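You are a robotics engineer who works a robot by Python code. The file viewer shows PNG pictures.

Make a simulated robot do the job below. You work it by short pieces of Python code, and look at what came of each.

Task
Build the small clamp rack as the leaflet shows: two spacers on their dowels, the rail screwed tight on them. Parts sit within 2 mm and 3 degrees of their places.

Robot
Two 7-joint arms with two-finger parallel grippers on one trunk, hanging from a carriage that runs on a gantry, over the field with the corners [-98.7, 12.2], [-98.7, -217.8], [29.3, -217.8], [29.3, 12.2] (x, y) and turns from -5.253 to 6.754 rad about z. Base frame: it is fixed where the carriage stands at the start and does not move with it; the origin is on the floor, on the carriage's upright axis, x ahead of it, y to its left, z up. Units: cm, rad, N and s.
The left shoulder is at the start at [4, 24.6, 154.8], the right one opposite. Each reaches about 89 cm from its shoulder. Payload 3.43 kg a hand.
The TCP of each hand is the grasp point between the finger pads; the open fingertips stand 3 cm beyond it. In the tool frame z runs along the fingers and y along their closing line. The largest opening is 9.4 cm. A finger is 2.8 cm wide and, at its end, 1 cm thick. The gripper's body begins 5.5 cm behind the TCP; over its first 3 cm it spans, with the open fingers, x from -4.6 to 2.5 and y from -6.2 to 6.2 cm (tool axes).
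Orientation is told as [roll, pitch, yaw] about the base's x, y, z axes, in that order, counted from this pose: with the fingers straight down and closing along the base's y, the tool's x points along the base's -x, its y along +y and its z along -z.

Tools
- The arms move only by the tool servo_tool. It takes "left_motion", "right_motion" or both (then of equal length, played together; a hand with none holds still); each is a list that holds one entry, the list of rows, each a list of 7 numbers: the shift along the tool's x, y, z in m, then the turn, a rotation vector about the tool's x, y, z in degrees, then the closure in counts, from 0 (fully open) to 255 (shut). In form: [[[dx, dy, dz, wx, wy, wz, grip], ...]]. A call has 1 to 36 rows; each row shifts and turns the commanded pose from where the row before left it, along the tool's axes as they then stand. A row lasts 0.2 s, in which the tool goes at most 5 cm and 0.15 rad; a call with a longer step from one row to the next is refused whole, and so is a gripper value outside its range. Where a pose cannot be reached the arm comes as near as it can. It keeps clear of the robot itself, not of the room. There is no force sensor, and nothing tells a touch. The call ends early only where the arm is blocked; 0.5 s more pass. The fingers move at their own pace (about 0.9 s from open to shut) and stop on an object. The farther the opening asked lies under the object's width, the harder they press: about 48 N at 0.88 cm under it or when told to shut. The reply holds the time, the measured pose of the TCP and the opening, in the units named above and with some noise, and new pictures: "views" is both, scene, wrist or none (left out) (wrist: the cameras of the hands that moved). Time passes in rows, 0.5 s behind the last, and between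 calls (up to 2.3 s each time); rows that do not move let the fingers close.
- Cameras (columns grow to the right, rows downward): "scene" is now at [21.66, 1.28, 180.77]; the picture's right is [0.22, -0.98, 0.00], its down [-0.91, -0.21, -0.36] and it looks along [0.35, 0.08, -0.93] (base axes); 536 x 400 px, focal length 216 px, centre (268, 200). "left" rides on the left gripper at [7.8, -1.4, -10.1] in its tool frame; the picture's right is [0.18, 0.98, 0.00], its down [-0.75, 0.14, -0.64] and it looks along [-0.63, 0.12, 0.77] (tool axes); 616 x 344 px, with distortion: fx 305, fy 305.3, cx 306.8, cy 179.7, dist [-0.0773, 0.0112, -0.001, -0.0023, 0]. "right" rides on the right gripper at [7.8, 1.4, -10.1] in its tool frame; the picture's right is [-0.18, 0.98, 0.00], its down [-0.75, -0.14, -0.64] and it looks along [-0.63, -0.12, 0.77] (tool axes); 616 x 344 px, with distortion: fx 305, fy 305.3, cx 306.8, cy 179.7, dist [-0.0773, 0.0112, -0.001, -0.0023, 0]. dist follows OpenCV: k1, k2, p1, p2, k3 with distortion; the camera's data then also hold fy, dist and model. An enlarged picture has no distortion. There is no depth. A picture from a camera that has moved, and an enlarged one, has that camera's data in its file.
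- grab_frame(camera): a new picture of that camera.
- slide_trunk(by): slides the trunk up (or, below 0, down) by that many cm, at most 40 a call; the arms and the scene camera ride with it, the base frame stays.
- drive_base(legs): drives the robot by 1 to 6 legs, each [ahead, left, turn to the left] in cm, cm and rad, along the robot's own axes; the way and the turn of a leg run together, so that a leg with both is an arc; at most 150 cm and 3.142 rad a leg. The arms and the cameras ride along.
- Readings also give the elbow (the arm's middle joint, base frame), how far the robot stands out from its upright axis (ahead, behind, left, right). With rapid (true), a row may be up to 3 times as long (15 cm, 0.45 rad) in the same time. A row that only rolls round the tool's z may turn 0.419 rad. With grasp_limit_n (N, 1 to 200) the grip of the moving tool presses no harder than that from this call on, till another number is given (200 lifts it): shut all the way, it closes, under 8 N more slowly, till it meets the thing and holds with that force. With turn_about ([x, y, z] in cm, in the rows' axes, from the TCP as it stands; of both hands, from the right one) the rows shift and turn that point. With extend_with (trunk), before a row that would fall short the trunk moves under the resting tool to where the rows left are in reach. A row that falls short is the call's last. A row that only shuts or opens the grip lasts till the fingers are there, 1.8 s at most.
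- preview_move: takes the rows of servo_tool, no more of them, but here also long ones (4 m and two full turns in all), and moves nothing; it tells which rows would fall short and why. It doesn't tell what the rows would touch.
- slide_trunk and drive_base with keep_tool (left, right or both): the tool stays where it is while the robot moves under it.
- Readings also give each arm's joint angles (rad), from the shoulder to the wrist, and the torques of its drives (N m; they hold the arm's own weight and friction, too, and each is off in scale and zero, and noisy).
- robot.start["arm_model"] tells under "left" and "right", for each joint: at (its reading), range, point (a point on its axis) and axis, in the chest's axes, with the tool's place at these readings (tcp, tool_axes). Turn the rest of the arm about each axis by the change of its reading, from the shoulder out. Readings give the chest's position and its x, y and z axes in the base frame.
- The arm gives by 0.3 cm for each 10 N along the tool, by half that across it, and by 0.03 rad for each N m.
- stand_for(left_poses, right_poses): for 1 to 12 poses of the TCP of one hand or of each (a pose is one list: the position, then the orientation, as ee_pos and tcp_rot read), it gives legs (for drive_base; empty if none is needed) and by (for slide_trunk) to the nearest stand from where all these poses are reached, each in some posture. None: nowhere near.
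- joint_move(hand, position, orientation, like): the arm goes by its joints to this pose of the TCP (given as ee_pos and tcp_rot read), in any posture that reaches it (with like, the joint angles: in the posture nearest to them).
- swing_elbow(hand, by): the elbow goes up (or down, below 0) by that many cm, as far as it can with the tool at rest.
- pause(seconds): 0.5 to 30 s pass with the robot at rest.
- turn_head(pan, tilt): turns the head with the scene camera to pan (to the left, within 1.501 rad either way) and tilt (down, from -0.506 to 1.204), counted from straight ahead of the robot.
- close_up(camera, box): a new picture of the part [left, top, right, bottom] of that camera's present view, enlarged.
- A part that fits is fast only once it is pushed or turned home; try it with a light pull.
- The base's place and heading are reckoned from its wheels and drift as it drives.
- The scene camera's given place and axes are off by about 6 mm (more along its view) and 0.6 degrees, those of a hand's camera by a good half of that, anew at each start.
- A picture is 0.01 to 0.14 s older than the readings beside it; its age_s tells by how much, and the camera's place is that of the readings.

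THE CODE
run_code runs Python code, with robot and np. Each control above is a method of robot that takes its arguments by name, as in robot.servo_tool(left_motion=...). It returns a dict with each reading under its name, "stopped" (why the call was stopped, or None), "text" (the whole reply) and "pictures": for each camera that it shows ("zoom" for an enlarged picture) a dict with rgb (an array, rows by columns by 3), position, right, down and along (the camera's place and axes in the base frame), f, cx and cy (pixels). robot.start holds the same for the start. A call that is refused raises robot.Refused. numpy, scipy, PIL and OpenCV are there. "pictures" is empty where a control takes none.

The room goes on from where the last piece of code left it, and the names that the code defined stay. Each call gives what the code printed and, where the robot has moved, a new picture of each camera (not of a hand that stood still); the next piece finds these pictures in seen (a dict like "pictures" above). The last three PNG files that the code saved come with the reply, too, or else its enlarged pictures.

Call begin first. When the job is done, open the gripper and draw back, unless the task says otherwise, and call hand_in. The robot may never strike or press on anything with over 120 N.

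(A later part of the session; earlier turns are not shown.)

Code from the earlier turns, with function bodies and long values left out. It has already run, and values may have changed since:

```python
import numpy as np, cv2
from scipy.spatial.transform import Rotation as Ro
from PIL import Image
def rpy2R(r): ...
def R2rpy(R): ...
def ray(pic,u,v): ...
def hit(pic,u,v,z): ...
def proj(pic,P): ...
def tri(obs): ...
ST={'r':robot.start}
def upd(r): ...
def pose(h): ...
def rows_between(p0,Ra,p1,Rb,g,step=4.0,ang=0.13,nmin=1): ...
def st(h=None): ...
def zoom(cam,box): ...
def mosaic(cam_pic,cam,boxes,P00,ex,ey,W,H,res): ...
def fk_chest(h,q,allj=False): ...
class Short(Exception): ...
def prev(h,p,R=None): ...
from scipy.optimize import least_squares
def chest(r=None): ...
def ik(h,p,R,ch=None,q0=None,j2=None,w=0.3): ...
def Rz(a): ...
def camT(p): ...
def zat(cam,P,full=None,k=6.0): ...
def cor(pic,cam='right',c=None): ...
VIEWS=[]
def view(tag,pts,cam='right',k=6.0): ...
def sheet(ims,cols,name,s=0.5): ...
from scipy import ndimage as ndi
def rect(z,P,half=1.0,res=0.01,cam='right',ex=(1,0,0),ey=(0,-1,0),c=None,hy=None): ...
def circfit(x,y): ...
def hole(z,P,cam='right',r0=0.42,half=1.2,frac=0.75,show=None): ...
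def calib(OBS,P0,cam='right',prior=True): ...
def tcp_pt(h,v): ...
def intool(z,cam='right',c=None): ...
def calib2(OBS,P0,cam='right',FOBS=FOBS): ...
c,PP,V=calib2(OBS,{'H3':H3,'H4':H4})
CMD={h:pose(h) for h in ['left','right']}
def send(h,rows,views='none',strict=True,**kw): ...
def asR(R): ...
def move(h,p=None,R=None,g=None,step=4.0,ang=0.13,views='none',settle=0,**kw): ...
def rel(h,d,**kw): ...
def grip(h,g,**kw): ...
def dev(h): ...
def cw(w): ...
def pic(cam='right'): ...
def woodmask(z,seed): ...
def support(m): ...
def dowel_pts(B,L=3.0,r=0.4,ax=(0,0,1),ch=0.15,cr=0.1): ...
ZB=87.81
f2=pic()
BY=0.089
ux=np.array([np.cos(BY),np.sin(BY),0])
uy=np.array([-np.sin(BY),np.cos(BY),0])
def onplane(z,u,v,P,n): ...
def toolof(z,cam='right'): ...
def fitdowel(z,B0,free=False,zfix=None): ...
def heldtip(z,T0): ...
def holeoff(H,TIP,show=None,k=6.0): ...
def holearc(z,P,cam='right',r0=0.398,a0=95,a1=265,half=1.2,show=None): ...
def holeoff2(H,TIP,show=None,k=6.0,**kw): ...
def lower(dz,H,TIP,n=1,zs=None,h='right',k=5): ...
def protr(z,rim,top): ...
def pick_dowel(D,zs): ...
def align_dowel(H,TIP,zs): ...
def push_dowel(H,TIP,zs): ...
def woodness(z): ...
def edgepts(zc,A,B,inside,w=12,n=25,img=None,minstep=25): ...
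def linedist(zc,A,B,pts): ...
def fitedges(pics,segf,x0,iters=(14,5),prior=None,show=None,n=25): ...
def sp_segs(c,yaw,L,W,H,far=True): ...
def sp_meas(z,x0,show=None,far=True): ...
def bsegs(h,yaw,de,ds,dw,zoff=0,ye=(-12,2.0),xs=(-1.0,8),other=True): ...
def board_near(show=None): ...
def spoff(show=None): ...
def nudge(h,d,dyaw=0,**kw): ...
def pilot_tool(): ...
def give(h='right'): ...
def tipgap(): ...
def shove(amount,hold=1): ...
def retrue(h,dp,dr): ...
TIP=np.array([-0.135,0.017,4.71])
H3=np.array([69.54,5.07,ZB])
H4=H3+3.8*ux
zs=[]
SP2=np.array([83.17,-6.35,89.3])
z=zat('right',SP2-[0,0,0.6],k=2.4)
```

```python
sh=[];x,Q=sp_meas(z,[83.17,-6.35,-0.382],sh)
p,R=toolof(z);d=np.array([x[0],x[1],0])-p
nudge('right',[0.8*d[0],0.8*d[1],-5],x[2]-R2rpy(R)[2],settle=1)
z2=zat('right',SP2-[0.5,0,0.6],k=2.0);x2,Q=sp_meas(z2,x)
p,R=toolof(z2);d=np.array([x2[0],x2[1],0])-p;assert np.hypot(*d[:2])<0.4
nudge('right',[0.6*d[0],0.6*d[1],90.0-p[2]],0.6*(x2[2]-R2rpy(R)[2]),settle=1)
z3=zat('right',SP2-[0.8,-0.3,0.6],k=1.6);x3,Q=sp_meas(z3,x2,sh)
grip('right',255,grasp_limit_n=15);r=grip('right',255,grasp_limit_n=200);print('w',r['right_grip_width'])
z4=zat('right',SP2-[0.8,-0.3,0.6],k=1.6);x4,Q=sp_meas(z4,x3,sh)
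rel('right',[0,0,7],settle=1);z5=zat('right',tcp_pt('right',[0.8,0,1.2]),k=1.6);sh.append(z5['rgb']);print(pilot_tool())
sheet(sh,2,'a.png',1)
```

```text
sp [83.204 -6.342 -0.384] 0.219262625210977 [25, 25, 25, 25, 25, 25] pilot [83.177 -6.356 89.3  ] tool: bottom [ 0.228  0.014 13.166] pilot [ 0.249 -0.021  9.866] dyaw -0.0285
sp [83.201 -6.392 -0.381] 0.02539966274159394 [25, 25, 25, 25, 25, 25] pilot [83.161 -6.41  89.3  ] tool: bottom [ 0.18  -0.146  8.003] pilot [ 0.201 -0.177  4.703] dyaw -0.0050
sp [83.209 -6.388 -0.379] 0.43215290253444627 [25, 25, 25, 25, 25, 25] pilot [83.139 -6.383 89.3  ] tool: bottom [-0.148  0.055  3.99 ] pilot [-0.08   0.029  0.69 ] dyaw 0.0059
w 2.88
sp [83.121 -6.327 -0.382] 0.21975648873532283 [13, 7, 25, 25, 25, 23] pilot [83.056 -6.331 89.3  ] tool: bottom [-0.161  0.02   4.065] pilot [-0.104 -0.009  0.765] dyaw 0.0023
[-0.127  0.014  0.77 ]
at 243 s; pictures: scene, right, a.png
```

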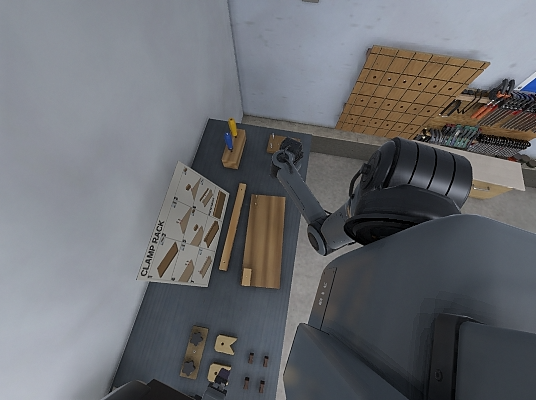

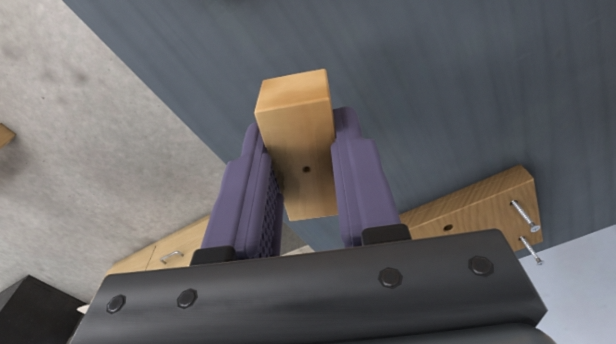

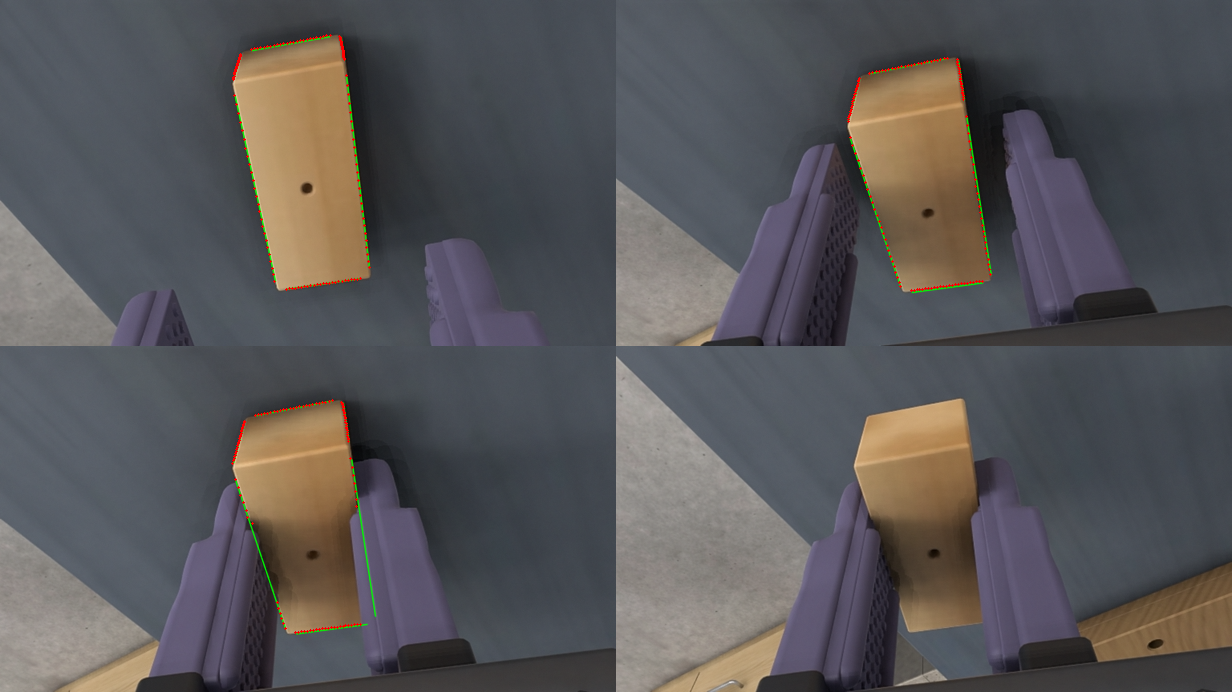

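```python
SPT=np.array([-0.165,0.0,4.07])
def fsegs(h,yaw,de,ds,dw,zoff=0,ye=(-12.5,-6.5),xs=(-9,-3.5),xo=(-6,0.8)):
    a=np.array([np.cos(yaw),np.sin(yaw),0]);b=np.array([-a[1],a[0],0]);h=np.array([h[0],h[1],ZB+zoff])
    return [(h+a*de+b*ye[0],h+a*de+b*ye[1],-a),(h+b*ds+a*xs[0],h+b*ds+a*xs[1],-b),(h-b*dw+a*xo[0],h-b*dw+a*xo[1],b)]
v=VIEWS[4];h4=hole(v['z']['H4'],PP['H4'])[0];h4=hit(cor(v['z']['H4']),*proj(cor(v['z']['H4']),h4),ZB);sh=[]
x,e,n=fitedges([cor(v['full']),cor(v['z']['H4'])],lambda x:fsegs(h4,x[0],x[1],x[2],x[3],ye=(-12,2),xs=(-8,1)),[BY,1.25,2.5,13.49],iters=(9,4));print(x,e,n)
DE4,DS4,DW4=x[1:]
def board_far(show=None):
    f=pic();z=zat('right',H4-6*ux+2.5*uy,f,k=3);z2=zat('right',H4-0*ux-10*uy,f,k=3)
    x,e,n=fitedges([cor(f),cor(z),cor(z2)],lambda x:fsegs(x[:2],x[2],DE4,DS4,DW4,x[3],ye=(-12.8,-9)),[*H4[:2],BY,0],iters=(7,4),show=show,prior=lambda x:x[3]/0.3)
    return x,e,n,f
def spoff2(show=None):
    x,e,n,f=board_far(show);p,R=toolof(f);M=np.array([x[0]-1.9*np.cos(x[2]),x[1]-1.9*np.sin(x[2]),ZB+x[3]]);d=M-(p+R@SPT);dy=x[2]-R2rpy(R)[2]-0.001
    print('board',x,'e %.2f'%e,n,'off',d,'dyaw %.4f'%dy,'rpy',R2rpy(R),'cam-cmd',p-CMD['right'][0]);return d,dy
H4=np.array([73.27,5.42,ZB]);H3=H4-3.8*ux;M34=(H3+H4)/2
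move('right',M34+[-0.2,0,4.07+1.8+5],[0,0,BY]);rel('right',[0,0,-3],settle=1);st('right')
d,dy=spoff2(sh);sheet(sh,2,'a.png',1)
```

```text
[ 0.086  1.32   2.515 13.538] 0.06872161960007458 [21, 20, 25, 11, 6, 0]
right [71.28, 5.24, 95.7] [-0.003, 0.0, 0.085] w 2.88 q [-0.037, -0.106, 0.305, 1.557, 0.885, -1.449, 0.106] tq [12.26, 2.81, 0.45, 10.35, 0.02, 0.22, -0.15] el [50.65, -20.88, 120.92]
t 245.6 base [27.69, -22.7, 1.381] chest [27.95, -22.54, 154.88]
board [72.956  5.561  0.095 -0.173] e 0.13 [25, 14, 25, 0, 15, 0, 25, 0, 20] off [-0.374  0.015 -3.925] dyaw 0.0113 rpy [-0.005 -0.002  0.082] cam-cmd [ 0.088  0.12  -0.049]
at 246 s; pictures: scene, right, a.png
```

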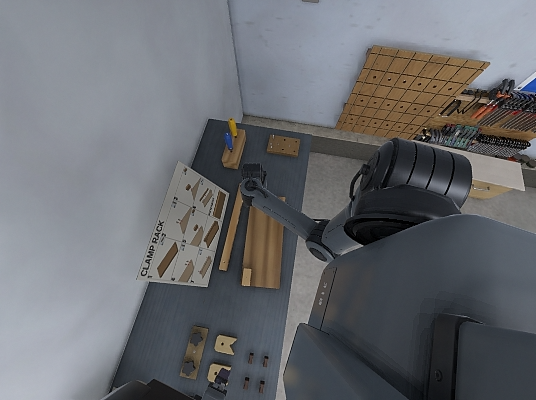

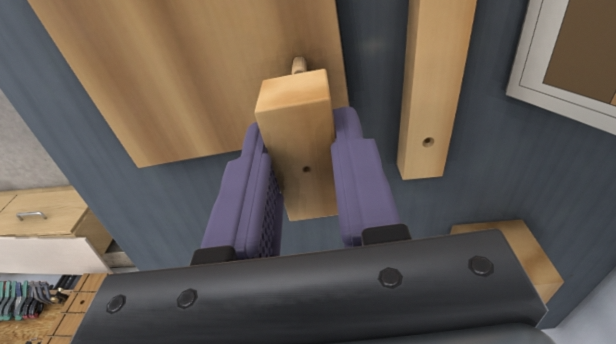

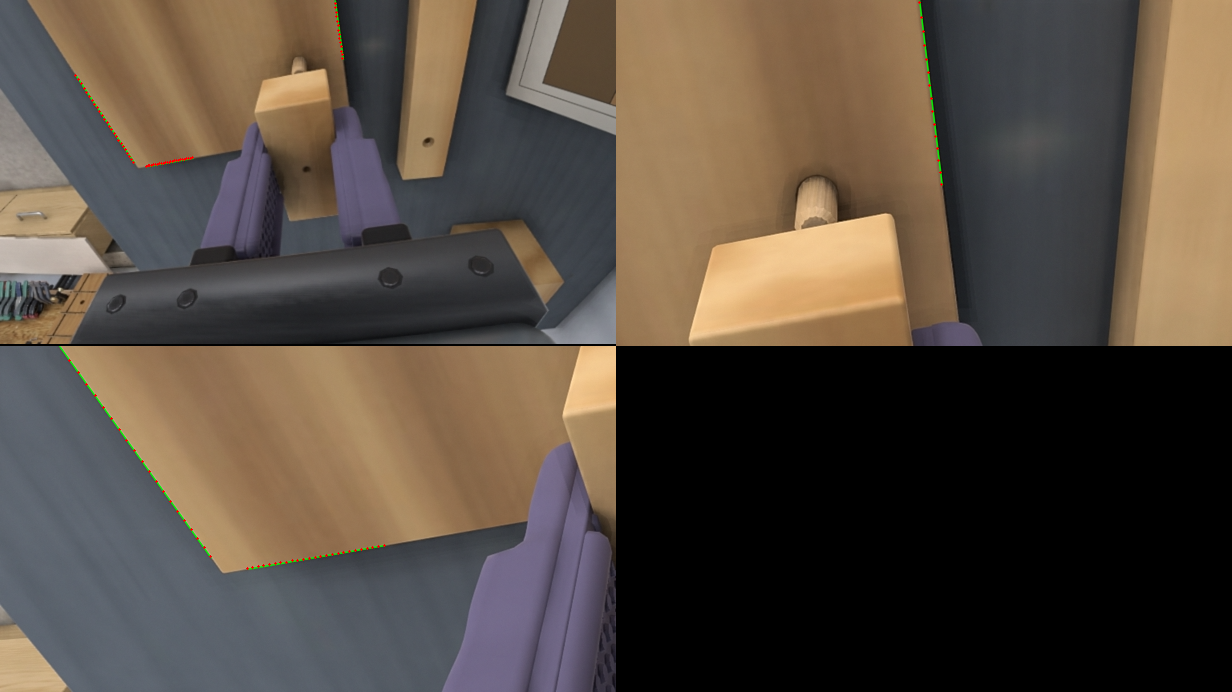

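```python
def ringarc(z,P,r0=0.425,a0=125,a1=235,show=None):
    im=rect(z,P,1.2,0.01);g=ndi.gaussian_filter(im[...,0].astype(float),1.0);n=g.shape[0]//2;cx=cy=float(n)
    for it,wd in enumerate([35,15,10]):
        xs=[];ys=[]
        for a in np.radians(np.linspace(a0,a1,40)):
            rr=np.arange(r0*100-wd,r0*100+wd,0.25);v=ndi.map_coordinates(g,[cy+rr*np.sin(a),cx+rr*np.cos(a)],order=1);i=np.argmin(v)
            xs.append(cx+rr[i]*np.cos(a));ys.append(cy+rr[i]*np.sin(a))
        xs=np.array(xs);ys=np.array(ys)
        s=least_squares(lambda c:np.hypot(xs-c[0],ys-c[1])-r0*100,[cx,cy],loss='cauchy',f_scale=1.0);cx,cy=s.x
    if show is not None:
        im=im.copy();cv2.circle(im,(int(cx*16),int(cy*16)),int(r0*1600),(0,255,0),1,cv2.LINE_AA,4);show.append(cv2.resize(im,None,fx=2,fy=2))
    return np.array(P)+[(cx-n)*0.01,-(cy-n)*0.01,0],np.median(abs(s.fun))*0.01
sh=[];z=zat('right',H3);Q,e=ringarc(z,H3,show=sh);p,R=toolof(z);print(Q,e,'off',Q+1.9*ux-(p+R@SPT))
DE4,DS4,DW4=1.27,2.5,13.49
d,dy=spoff2()
sh.append(z['rgb']);sheet(sh,2,'a.png',1)
```

```text
[69.157  5.219 87.81 ] 0.002814513411731383 off [-0.389  0.022 -3.752]
board [72.962  5.573  0.095 -0.104] e 0.16 [25, 14, 25, 0, 15, 0, 25, 0, 21] off [-0.368  0.027 -3.855] dyaw 0.0114 rpy [-0.005 -0.002  0.082] cam-cmd [ 0.088  0.12  -0.049]
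at 246 s; pictures: a.png
```

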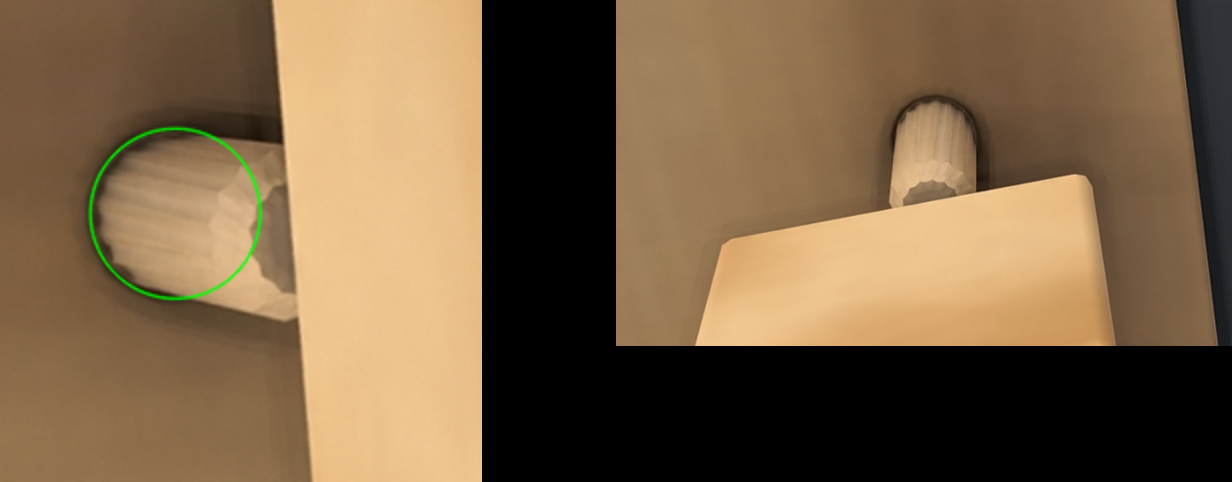

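```python
nudge('right',[0.8*d[0],0.8*d[1],d[2]+2.9],0.7*dy,settle=1);d,dy=spoff2()
z=zat('right',H3);Q,e=ringarc(z,H3);p,R=toolof(z);print('  ring',Q,e,'off',Q+1.9*ux-(p+R@SPT))
nudge('right',[0.6*d[0],0.6*d[1],d[2]+2.3],0.5*dy,settle=1);d,dy=spoff2()
for i in range(5):
    if np.hypot(*d[:2])<0.06: break
    nudge('right',[0.55*d[0],0.55*d[1],-0.05],0.3*dy,settle=1);d,dy=spoff2()
z=zat('right',H3)
for i in range(4):
    rel('right',[0,0,-0.4],step=0.3);d,dy=spoff2();print('   ',give(),ST['r']['right_joint torques'][:4])
    if give()>0.7: break
z2=zat('right',H3,k=3);sheet([z['rgb'],z2['rgb']],2,'a.png',1)
```

```text
board [73.018  5.652  0.096  0.061] e 0.15 [25, 17, 25, 0, 17, 0, 25, 0, 21] off [ 0.046 -0.079 -2.867] dyaw 0.0027 rpy [-0.005 -0.001  0.092] cam-cmd [0.026 0.279 0.084]
  ring [69.281  5.265 87.81 ] 0.00718163035087457 off [ 0.092 -0.115 -2.929]
board [72.928  5.476  0.095 -0.016] e 0.12 [25, 17, 25, 0, 18, 0, 25, 0, 20] off [ 0.031  0.096 -2.323] dyaw 0.0017 rpy [-0.004 -0.003  0.092] cam-cmd [-0.081 -0.023  0.029]
board [72.984  5.616  0.096  0.042] e 0.11 [25, 17, 25, 0, 18, 0, 25, 0, 20] off [ 0.051  0.004 -2.287] dyaw -0.0071 rpy [-0.007 -0.004  0.102] cam-cmd [-0.067  0.162  0.101]
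board [72.911  5.559  0.096 -0.075] e 0.16 [25, 17, 25, 0, 18, 0, 25, 0, 20] off [ 0.054  0.048 -1.876] dyaw -0.0069 rpy [-0.004 -0.002  0.102] cam-cmd [-0.137  0.048 -0.026]
    -0.01163933870477507 [11.44, 0.78, -0.3, 10.95]
board [72.928  5.514  0.095  0.014] e 0.13 [25, 17, 25, 0, 18, 0, 25, 0, 20] off [ 0.053 -0.001 -1.528] dyaw -0.0063 rpy [-0.007 -0.     0.1  ] cam-cmd [-0.112  0.07   0.115]
    0.1487946961348996 [12.42, 1.57, -0.67, 9.57]
board [73.003  5.594  0.096  0.097] e 0.17 [25, 18, 25, 0, 18, 0, 25, 0, 20] off [ 0.068  0.01  -1.447] dyaw -0.0025 rpy [-0.004 -0.002  0.098] cam-cmd [-0.057  0.123  0.516]
    0.4542184871268091 [10.58, -0.84, -0.53, 6.54]
board [72.92   5.501  0.096  0.039] e 0.12 [25, 18, 25, 0, 19, 0, 25, 0, 20] off [ 0.064  0.007 -1.241] dyaw -0.0024 rpy [-0.005  0.002  0.097] cam-cmd [-0.12   0.038  0.653]
    0.6129640435687023 [9.63, 1.16, -1.05, 5.85]
at 250 s; pictures: scene, right, a.png
```

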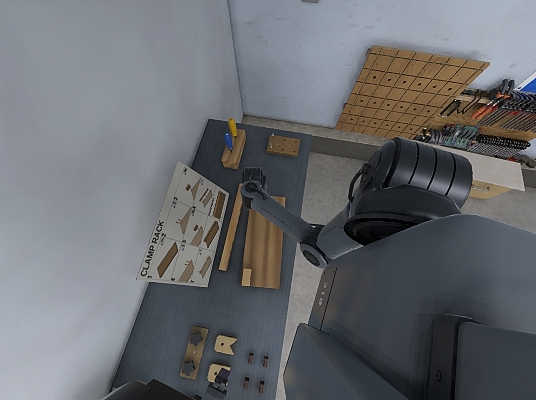

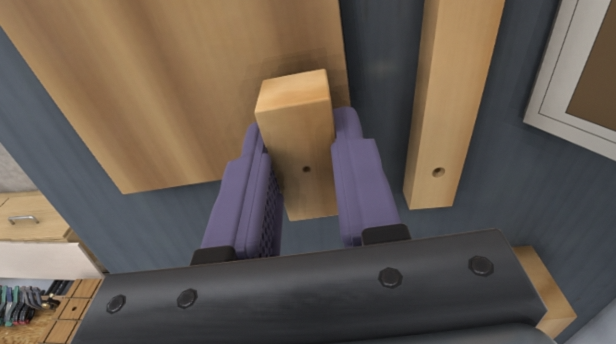

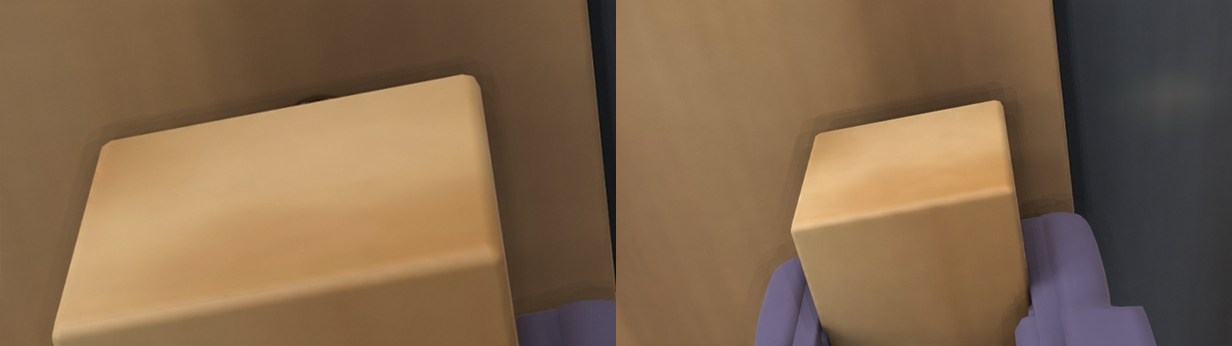

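```python
for i in range(3):
    rel('right',[0,0,-0.37],step=0.3);d,dy=spoff2();g=give();print('   ',g,ST['r']['right_joint torques'][:4])
assert d[2]>-1.0
rel('right',[0,0,g-0.1]);grip('right',cw(5));rel('right',[0,0,5.0]);grip('right',255)
move('right',[*CMD['right'][0][:2],ZB+3.3+0.85+3.0+0.6],settle=1)
def tipgap2():
    x,e,n,f=board_far();p,R=toolof(f);M=np.array([x[0]-1.9*np.cos(x[2]),x[1]-1.9*np.sin(x[2]),ZB+x[3]]);d=(p+R@[0,0,3.0])-M
    g=0.5*(dev('right')[0][2]+p[2]-CMD['right'][0][2]);print('tip rel',d,'gap %.2f give %.2f'%(d[2]-3.3,g),ST['r']['right_joint torques'][:4],x);return d,g
d,g=tipgap2();rel('right',[-0.6*d[0],-0.6*d[1],-0.3],settle=1)
for i in range(8):
    rel('right',[0,0,-0.55 if i<3 else -0.3],step=0.3);d,g=tipgap2()
    if g>1.45: break
rel('right',[0,0,g-0.15],step=1.0,settle=1);d,g=tipgap2()
```

```text
board [72.996  5.535  0.094  0.006] e 0.11 [25, 18, 25, 0, 19, 0, 25, 0, 20] off [ 0.065  0.008 -1.105] dyaw -0.0024 rpy [-0.003  0.003  0.095] cam-cmd [-0.041  0.069  0.854]
    0.8685887964520802 [9.53, 1.1, -1.03, 4.53]
board [73.089  5.515  0.095  0.077] e 0.15 [25, 18, 25, 0, 19, 0, 25, 0, 21] off [ 0.059  0.008 -0.905] dyaw -0.0020 rpy [-0.005  0.003  0.096] cam-cmd [0.058 0.054 1.095]
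    1.043976423482043 [10.35, -0.12, -0.86, 2.72]
board [73.065  5.588  0.095  0.031] e 0.13 [25, 18, 25, 0, 19, 0, 25, 0, 20] off [ 0.058  0.015 -0.79 ] dyaw -0.0018 rpy [-0.005  0.003  0.095] cam-cmd [0.036 0.121 1.304]
    1.2982160579612767 [8.49, -0.63, -1.65, 0.0]
tip rel [-0.179 -0.079  4.726] gap 1.43 give -0.07 [11.57, 3.7, -0.27, 9.76] [73.07   5.671  0.099 -0.119]
tip rel [-0.165  0.025  3.991] gap 0.69 give 0.09 [11.89, 2.52, 0.3, 8.41] [72.927  5.55   0.098 -0.004]
tip rel [-0.157  0.034  3.982] gap 0.68 give 0.63 [9.48, 2.03, 0.05, 3.4] [72.925  5.547  0.098 -0.001]
tip rel [-0.16   0.044  3.973] gap 0.67 give 1.20 [6.42, 0.02, 0.63, -0.92] [72.979  5.609  0.097  0.063]
tip rel [-0.184  0.052  3.908] gap 0.61 give 1.39 [5.03, -0.46, 0.42, -1.62] [73.099  5.801  0.098  0.032]
tip rel [-0.173  0.046  3.802] gap 0.50 give 1.67 [2.94, -0.54, 0.81, -3.89] [73.029  5.547  0.097  0.003]
tip rel [-0.165  0.025  3.814] gap 0.51 give 0.15 [10.39, 1.64, -0.05, 8.14] [73.002  5.702  0.099 -0.015]
at 260 s; pictures: scene, right, 772_zoom.png, 775_zoom.png, 776_zoom.png
```

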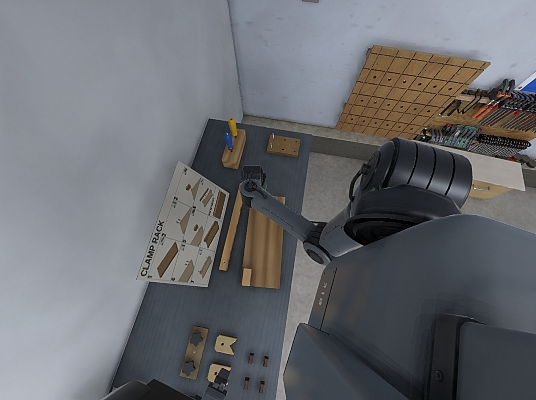

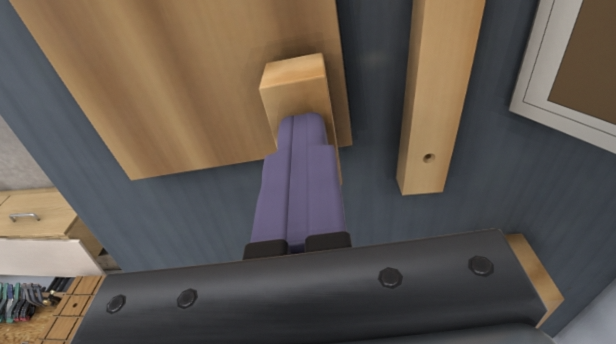

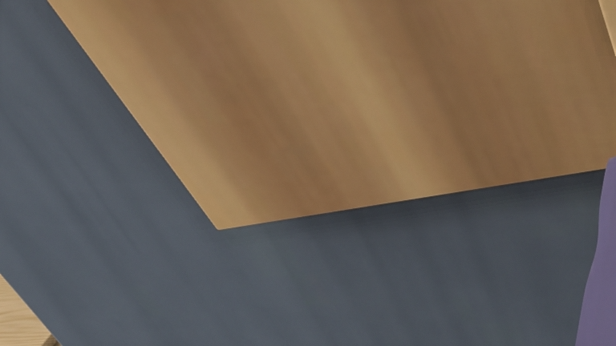

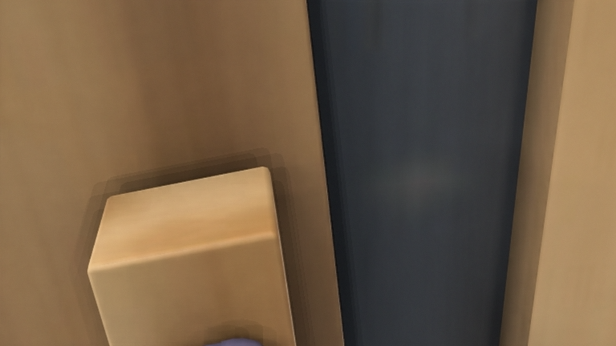

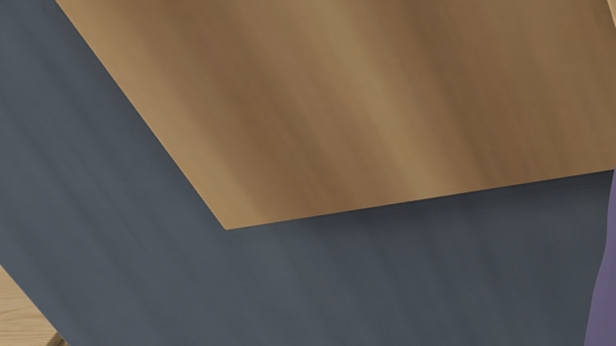

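```python
r=shove(2.65);d,g=tipgap2();st('right')
z=zat('right',H3-1.25*ux,k=6)
```

```text
STOPPED: stopped in row 3 (right hand): the arm was blocked; the commanded pose is now the measured one
!! ['stopped in row 3 (right hand): the arm was blocked; the commanded pose is now the measured one'] stopped in row 3 (right hand): the arm was blocked; the commanded pose is now the measured one
tip rel [-0.203  0.073  3.313] gap 0.01 give 0.05 [11.9, 1.14, -0.3, 8.66] [73.041  5.693  0.098  0.044]
right [70.89, 5.52, 94.07] [-0.004, 0.009, 0.097] w 0.0 q [-0.005, -0.147, 0.363, 1.503, 0.845, -1.395, 0.08] tq [11.9, 1.14, -0.3, 8.66, -0.17, 0.01, -0.18] el [49.76, -19.61, 121.12]
t 260.8 base [27.7, -22.68, 1.381] chest [27.93, -22.45, 154.95]
at 261 s; pictures: scene, right, left, 780_zoom.png, 781_zoom.png, 783_zoom.png
```

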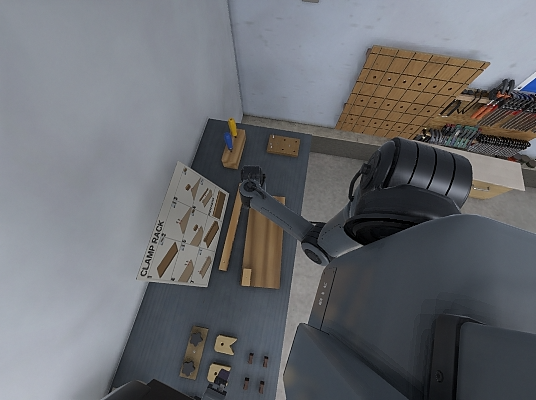

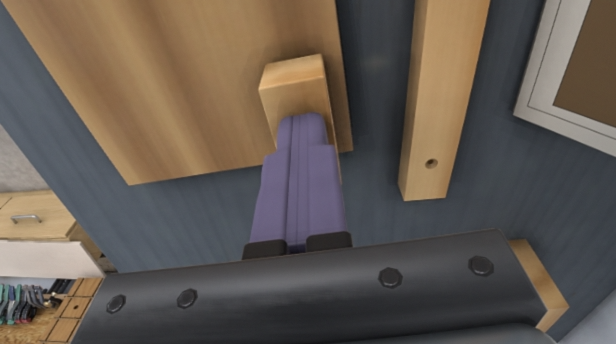

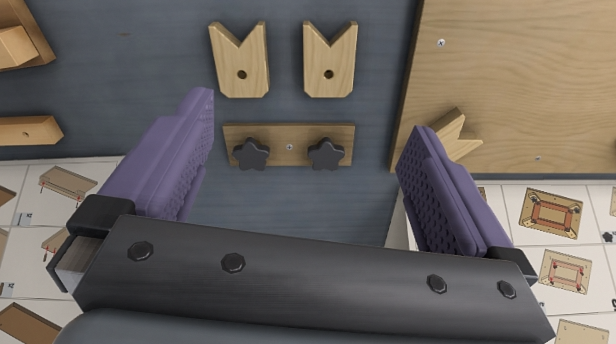

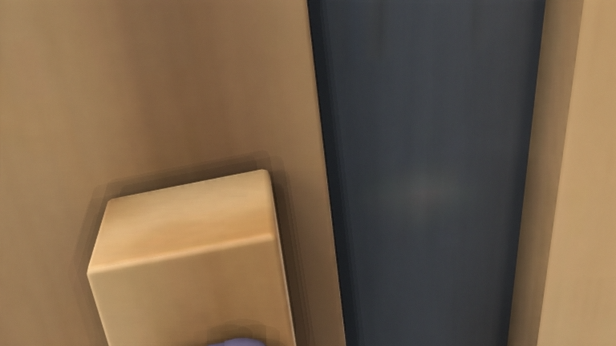

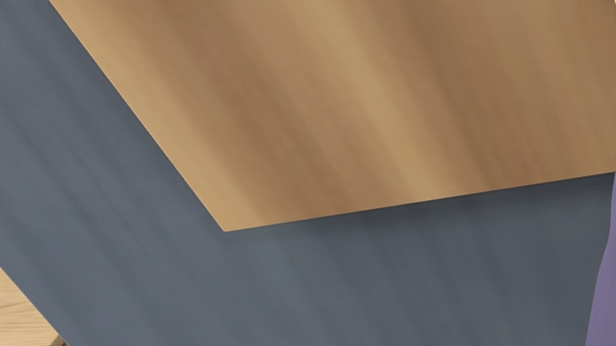

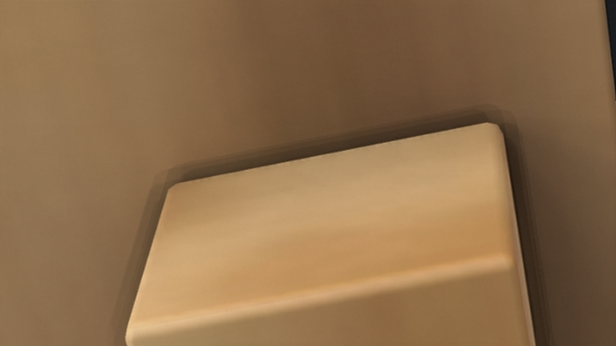

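```python
rel('right',[0,0,5]);grip('right',0)
BY=0.095;ux=np.array([np.cos(BY),np.sin(BY),0]);uy=np.array([-np.sin(BY),np.cos(BY),0])
M34=np.array([71.13,5.45,ZB]);M12=np.array([37.8,2.2,ZB])
move('right',[70,-6,101],[0,0,BY+np.pi/2])
def lowR(t): return Ro.from_rotvec(t*ux).as_matrix()@rpy2R([0,0,BY+np.pi/2])
Rl=lowR(1.05);pl=M34-16*uy+[0,0,5.2]
prev('right',pl+[0,0,5],Rl)
move('right',pl+[0,0,5],Rl);move('right',pl,Rl,settle=1);st('right')
zA=zat('right',M34-1.5*uy+[0,0,1.6],k=3.2);zA2=zat('right',M34-1.5*uy+2*ux,k=6);print(zA['position'])
```

```text
right hand would fall short: row 1, 2, 3, 4, 5, 6, 7, 8, 9 (row 1: the arm would meet the robot's body; short by 0.6 cm and 0.105 rad; another posture of the arm reaches the last pose; with extend_with the robot looks for a place from which the rows are in reach)
!! ["right hand out of reach, approached as far as the arm can: row 1 (row 1: the arm would meet the robot's body; short by 0.6 cm and 0.105 rad)"] None
Traceback (most recent call last):
  File "code68", line 8, in <module>
    move('right',pl+[0,0,5],Rl);move('right',pl,Rl,settle=1);st('right')
    ~~~~^^^^^^^^^^^^^^^^^^^^^^^
  File "code23", line 47, in move
    return send(h,rows_between(p0,Ra,p,R,g,step,ang)+[[0,0,0,0,0,0,int(g)]]*settle,views,**kw)
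  File "code23", line 38, in send
    if strict: raise Short(str(bad))
               ^^^^^^^^^^^^^^^^^^^^^
Short: ["right hand out of reach, approached as far as the arm can: row 1 (row 1: the arm would meet the robot's body; short by 0.6 cm and 0.105 rad)"]
at 267 s; pictures: scene, right
```

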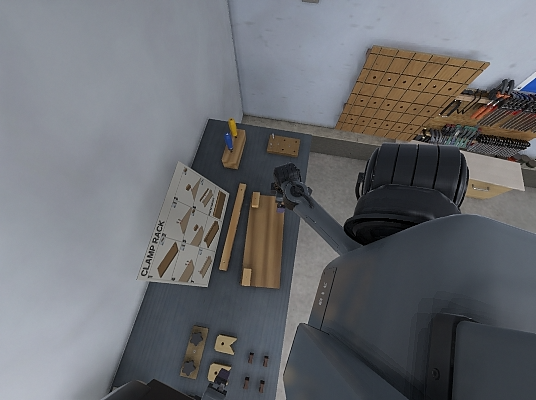

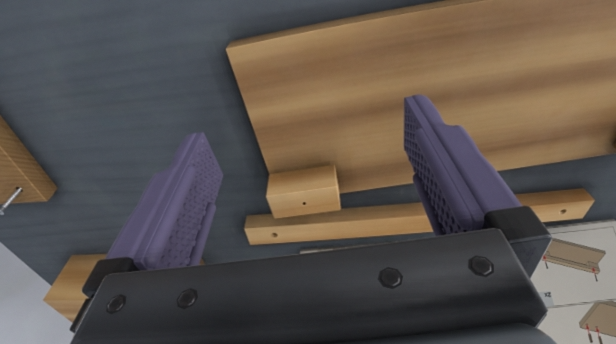

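```python
st('right')
move('right',[55,-3,101],[0,0,BY+np.pi/2]);move('right',[42,-4,100],lowR(0.5));st('right')
pl=M12-14*uy+[0,0,5.4]+2*ux
prev('right',pl+[0,0,4],Rl)
```

```text
right [69.78, -6.03, 100.92] [-0.005, -0.014, 1.67] w 9.41 q [-0.394, -0.22, 0.459, 2.018, 0.344, -1.555, -1.134] tq [2.28, 2.25, 0.98, 11.31, 0.07, 0.29, 0.02] el [45.06, -31.97, 123.1]
t 267.5 base [27.68, -22.7, 1.381] chest [27.95, -22.31, 155.09]
right [42.0, -3.54, 100.06] [0.004, -0.495, 1.657] w 9.41 q [-0.871, -0.105, -0.344, 2.072, 0.3, -0.714, -0.468] tq [-7.1, -3.21, -1.52, 9.38, -0.52, 0.78, -0.1] el [43.99, -45.73, 131.06]
t 270.0 base [27.69, -22.69, 1.381] chest [27.98, -22.3, 155.09]
every row is in reach
at 270 s; pictures: scene, right
```

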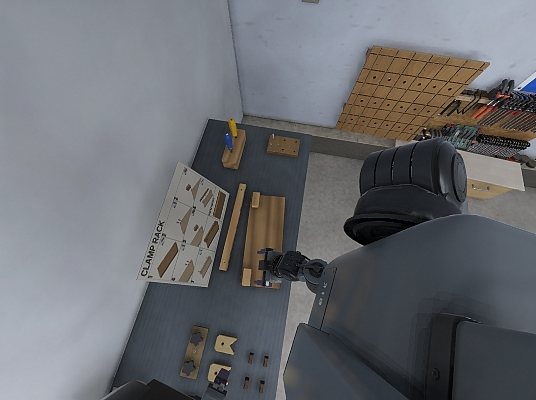

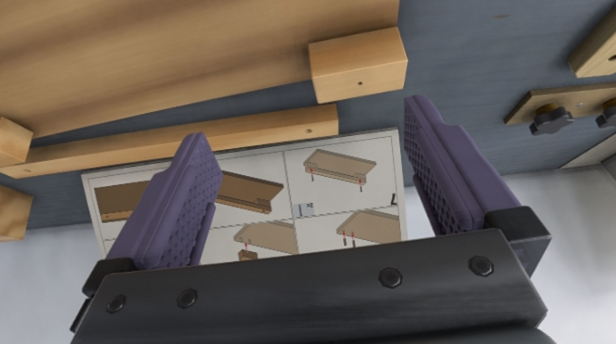

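```python
move('right',pl+[0,0,4],Rl);move('right',pl,Rl,settle=1);st('right')
zA=zat('right',M12-1.5*uy+[0,0,1.6],k=3.2);zA2=zat('right',M12-1.5*uy-2*ux,k=6);print(zA['position'])
pl2=M34-14*uy+[0,0,5.4]
r=prev('right',pl2,Rl)
if 'every row' in r['text']:
    move('right',pl2,Rl,settle=1);st('right');zB=zat('right',M34-1.5*uy+[0,0,1.6],k=3.2);zB2=zat('right',M34-1.5*uy+2*ux,k=6)
else: zB=zat('right',M34-1.5*uy+[0,0,1.6],k=6);zB2=zB
sheet([z['rgb'][::-1,::-1] for z in (zA,zA2,zB,zB2)],2,'a.png',1)
```

```text
right [41.15, -11.56, 93.27] [0.007, -1.047, 1.653] w 9.41 q [-0.925, 0.049, -0.293, 1.588, 0.051, 0.367, -0.185] tq [-10.06, -1.33, -0.77, 7.42, -0.47, 1.13, -0.2] el [48.87, -48.06, 132.42]
t 272.5 base [27.69, -22.7, 1.381] chest [27.97, -22.31, 155.09]
[ 40.8  -24.19  91.54]
every row is in reach
right [72.54, -8.37, 93.14] [0.007, -1.047, 1.653] w 9.41 q [-0.777, 0.492, 0.087, 1.442, -0.209, 0.445, 0.278] tq [-5.77, 9.52, 4.4, 6.14, 0.63, 1.07, -0.19] el [65.56, -44.48, 131.91]
t 274.7 base [27.68, -22.7, 1.381] chest [27.96, -22.31, 155.09]
at 275 s; pictures: scene, right, a.png
```

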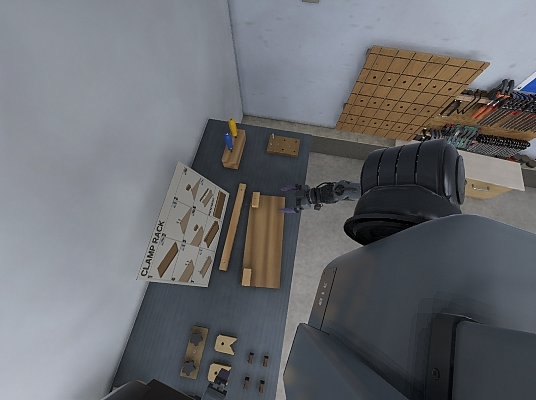

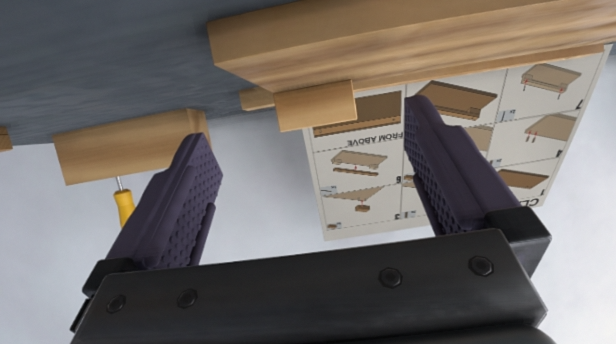

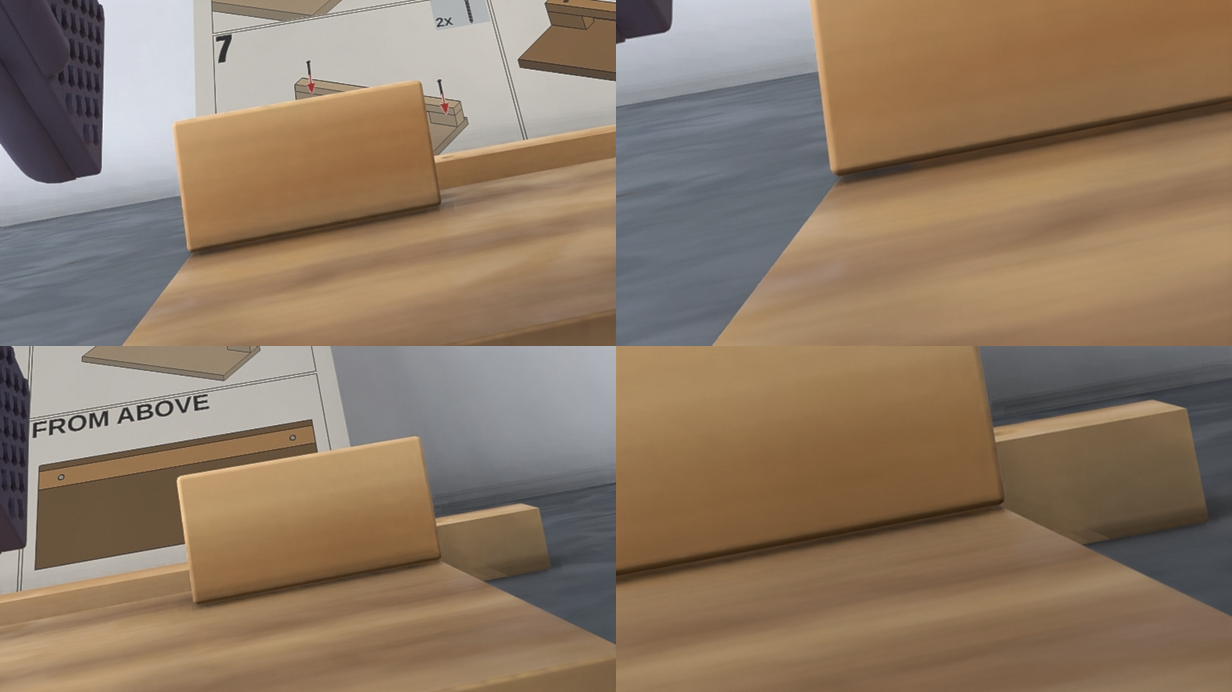

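```python
move('right',pl2+[0,0,8],lowR(0.8));move('right',[70,-3,103],[0,0,1.0]);move('right',[74,11,99],[0,0,BY],settle=1);st('right');print(dev('right'))
f=pic();RZ=88.2
print(proj(cor(f),[75,14,RZ]))
```

```text
right [73.85, 10.92, 99.03] [-0.003, 0.007, 0.09] w 9.41 q [0.272, 0.726, -0.412, 1.342, -1.333, -0.77, 2.838] tq [16.11, 13.95, 5.99, 6.95, 0.01, 0.11, -0.19] el [75.57, -17.45, 130.56]
t 279.7 base [27.69, -22.7, 1.381] chest [27.96, -22.31, 155.05]
(array([-0.15, -0.08,  0.03]), array([-0.004,  0.007, -0.005]))
[350.589  88.645]
at 280 s; pictures: scene, right
```

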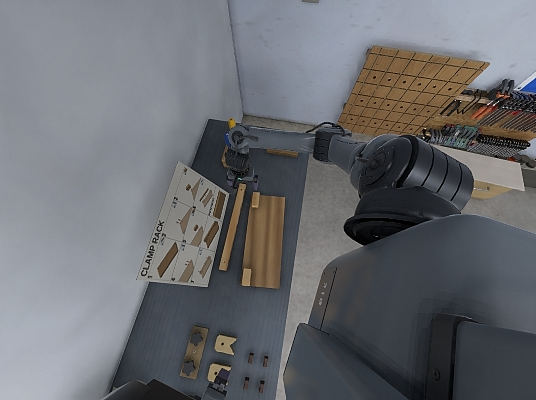

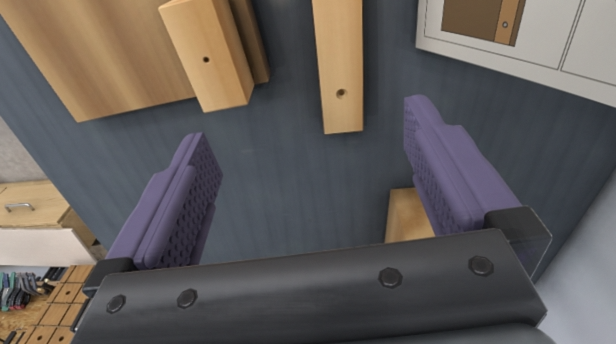

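```python
r=upd(robot.swing_elbow(hand='right',by=-8));st('right');print(dev('right'))
f=pic();RF=hit(cor(f),341,94,RZ);zf=zat('right',RF,f,k=4)
move('right',[42,11,99],[0,0,BY],settle=1);st('right');print(dev('right'))
f2=pic();RN=np.array([41.8,12.7,RZ]);zn=zat('right',RN-[1,0,0],f2,k=3.2)
sheet([zf['rgb'],zn['rgb'],rect(zf,RF,3.5,0.015,hy=2.5),rect(zn,RN,4.5,0.015,hy=2.5)],2,'a.png',1);print(RF)
```

```text
right [74.0, 10.96, 99.01] [-0.003, 0.007, 0.092] w 9.41 q [0.168, 0.463, 0.049, 1.299, -1.456, -1.117, 2.592] tq [16.43, 12.39, 3.77, 8.89, -0.03, 0.06, -0.1] el [69.16, -18.03, 125.73]
t 280.9 base [27.69, -22.7, 1.381] chest [27.97, -22.31, 155.07]
(array([ 0.  , -0.04,  0.01]), array([-0.004,  0.007, -0.003]))
!! ['right hand out of reach, approached as far as the arm can: row 3 (row 3: joint 5, 7 at its end (1 is at the shoulder); short by 1.9 cm and 0.0 rad)'] None
Traceback (most recent call last):
  File "code72", line 3, in <module>
    move('right',[42,11,99],[0,0,BY],settle=1);st('right');print(dev('right'))
    ~~~~^^^^^^^^^^^^^^^^^^^^^^^^^^^^^^^^^^^^^^
  File "code23", line 47, in move
    return send(h,rows_between(p0,Ra,p,R,g,step,ang)+[[0,0,0,0,0,0,int(g)]]*settle,views,**kw)
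  File "code23", line 38, in send
    if strict: raise Short(str(bad))
               ^^^^^^^^^^^^^^^^^^^^^
Short: ['right hand out of reach, approached as far as the arm can: row 3 (row 3: joint 5, 7 at its end (1 is at the shoulder); short by 1.9 cm and 0.0 rad)']
at 282 s; pictures: scene, right, 815_zoom.png
```

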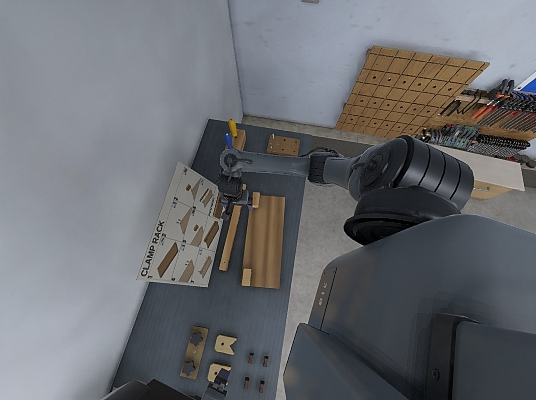

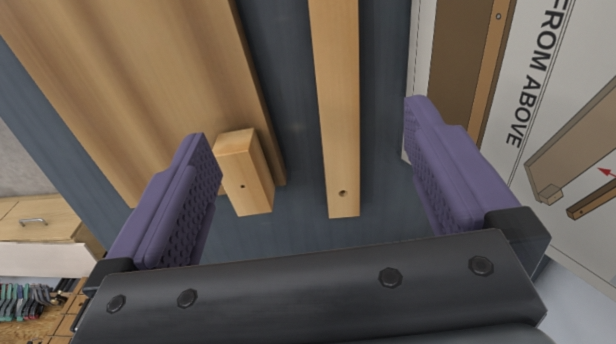

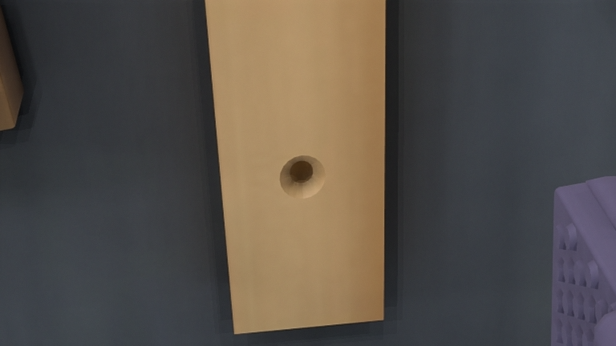

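```python
move('right',[72,3,103],[0,0,0.3]);move('right',[72,-5,106],[0,0,0.5]);st('right')
def jmove(h,p,R,q0,j2=None):
    R=asR(R);q,e=ik(h,p,R,j2=j2,q0=q0);print('ik',q,e);assert e<0.05
    r=upd(robot.joint_move(hand=h,position=list(map(float,p)),orientation=list(map(float,R2rpy(R))),like=list(map(float,q))));CMD[h]=(np.array(p,float),R);st(h);print(dev(h));return r
r=jmove('right',[68,-2,104],[0,0,BY],[-0.2,0.1,0.1,1.9,0.8,-1.7,0.3],j2=0.05)
```

```text
right [71.81, -4.47, 105.69] [0.007, 0.001, 0.503] w 9.41 q [-0.208, 1.255, -0.396, 2.04, -1.138, -0.545, 2.826] tq [7.72, 17.66, 7.22, 5.22, 0.01, 0.25, -0.09] el [83.87, -28.47, 142.84]
t 284.1 base [27.68, -22.69, 1.381] chest [27.95, -22.29, 155.06]
ik [-0.383  0.05   0.125  2.037  0.796 -1.7    0.398] 1.943898625044253e-11
right [67.95, -1.99, 104.58] [-0.002, 0.001, 0.095] w 9.41 q [-0.386, 0.049, 0.136, 2.054, 0.738, -1.714, 0.443] tq [4.47, 3.52, 2.54, 9.39, -0.01, -0.06, -0.17] el [53.16, -33.12, 122.78]
t 288.2 base [27.69, -22.7, 1.381] chest [27.97, -22.31, 155.09]
(array([-0.05,  0.01,  0.58]), array([-0.002,  0.001,  0.   ]))
at 288 s; pictures: scene, right
```

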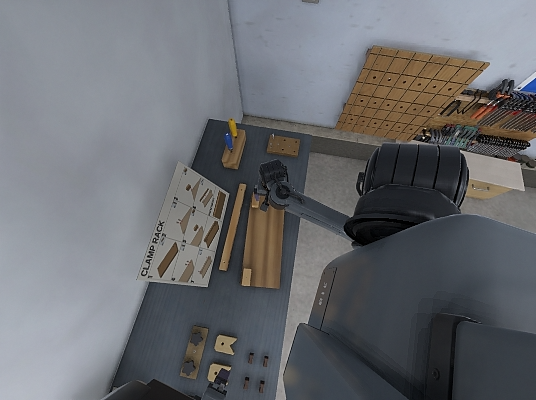

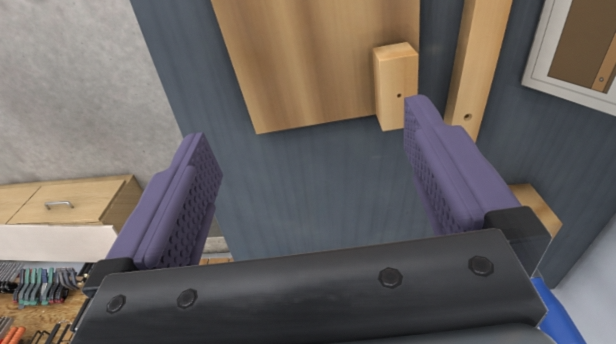

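```python
upd(robot.pause(seconds=0.5));print(dev('right'))
move('right',[56,6,100],[0,0,BY]);move('right',[40,11,99],[0,0,BY],settle=1);st('right');print(dev('right'))
f2=pic();RN=np.array([41.8,12.7,RZ]);zn=zat('right',RN-[1.5,0,0],f2,k=3.0)
sheet([zf['rgb'],zn['rgb'],rect(zf,RF,4,0.015,hy=2.5),rect(zn,RN,4.5,0.015,hy=2.5)],2,'a.png',1);print(RF)
```

```text
(array([-0.05,  0.  ,  0.53]), array([-0.002,  0.001,  0.   ]))
right [39.87, 10.92, 99.46] [-0.002, 0.001, 0.095] w 9.41 q [-0.012, 0.026, -0.726, 1.607, 0.846, -1.59, 1.166] tq [10.45, -6.84, 1.21, 11.25, -0.16, 0.17, -0.16] el [51.95, -21.09, 121.13]
t 292.2 base [27.69, -22.7, 1.381] chest [27.96, -22.3, 155.09]
(array([-0.13, -0.08,  0.46]), array([-0.002,  0.001,  0.   ]))
[75.204 13.427 88.2  ]
at 292 s; pictures: scene, right, a.png
```

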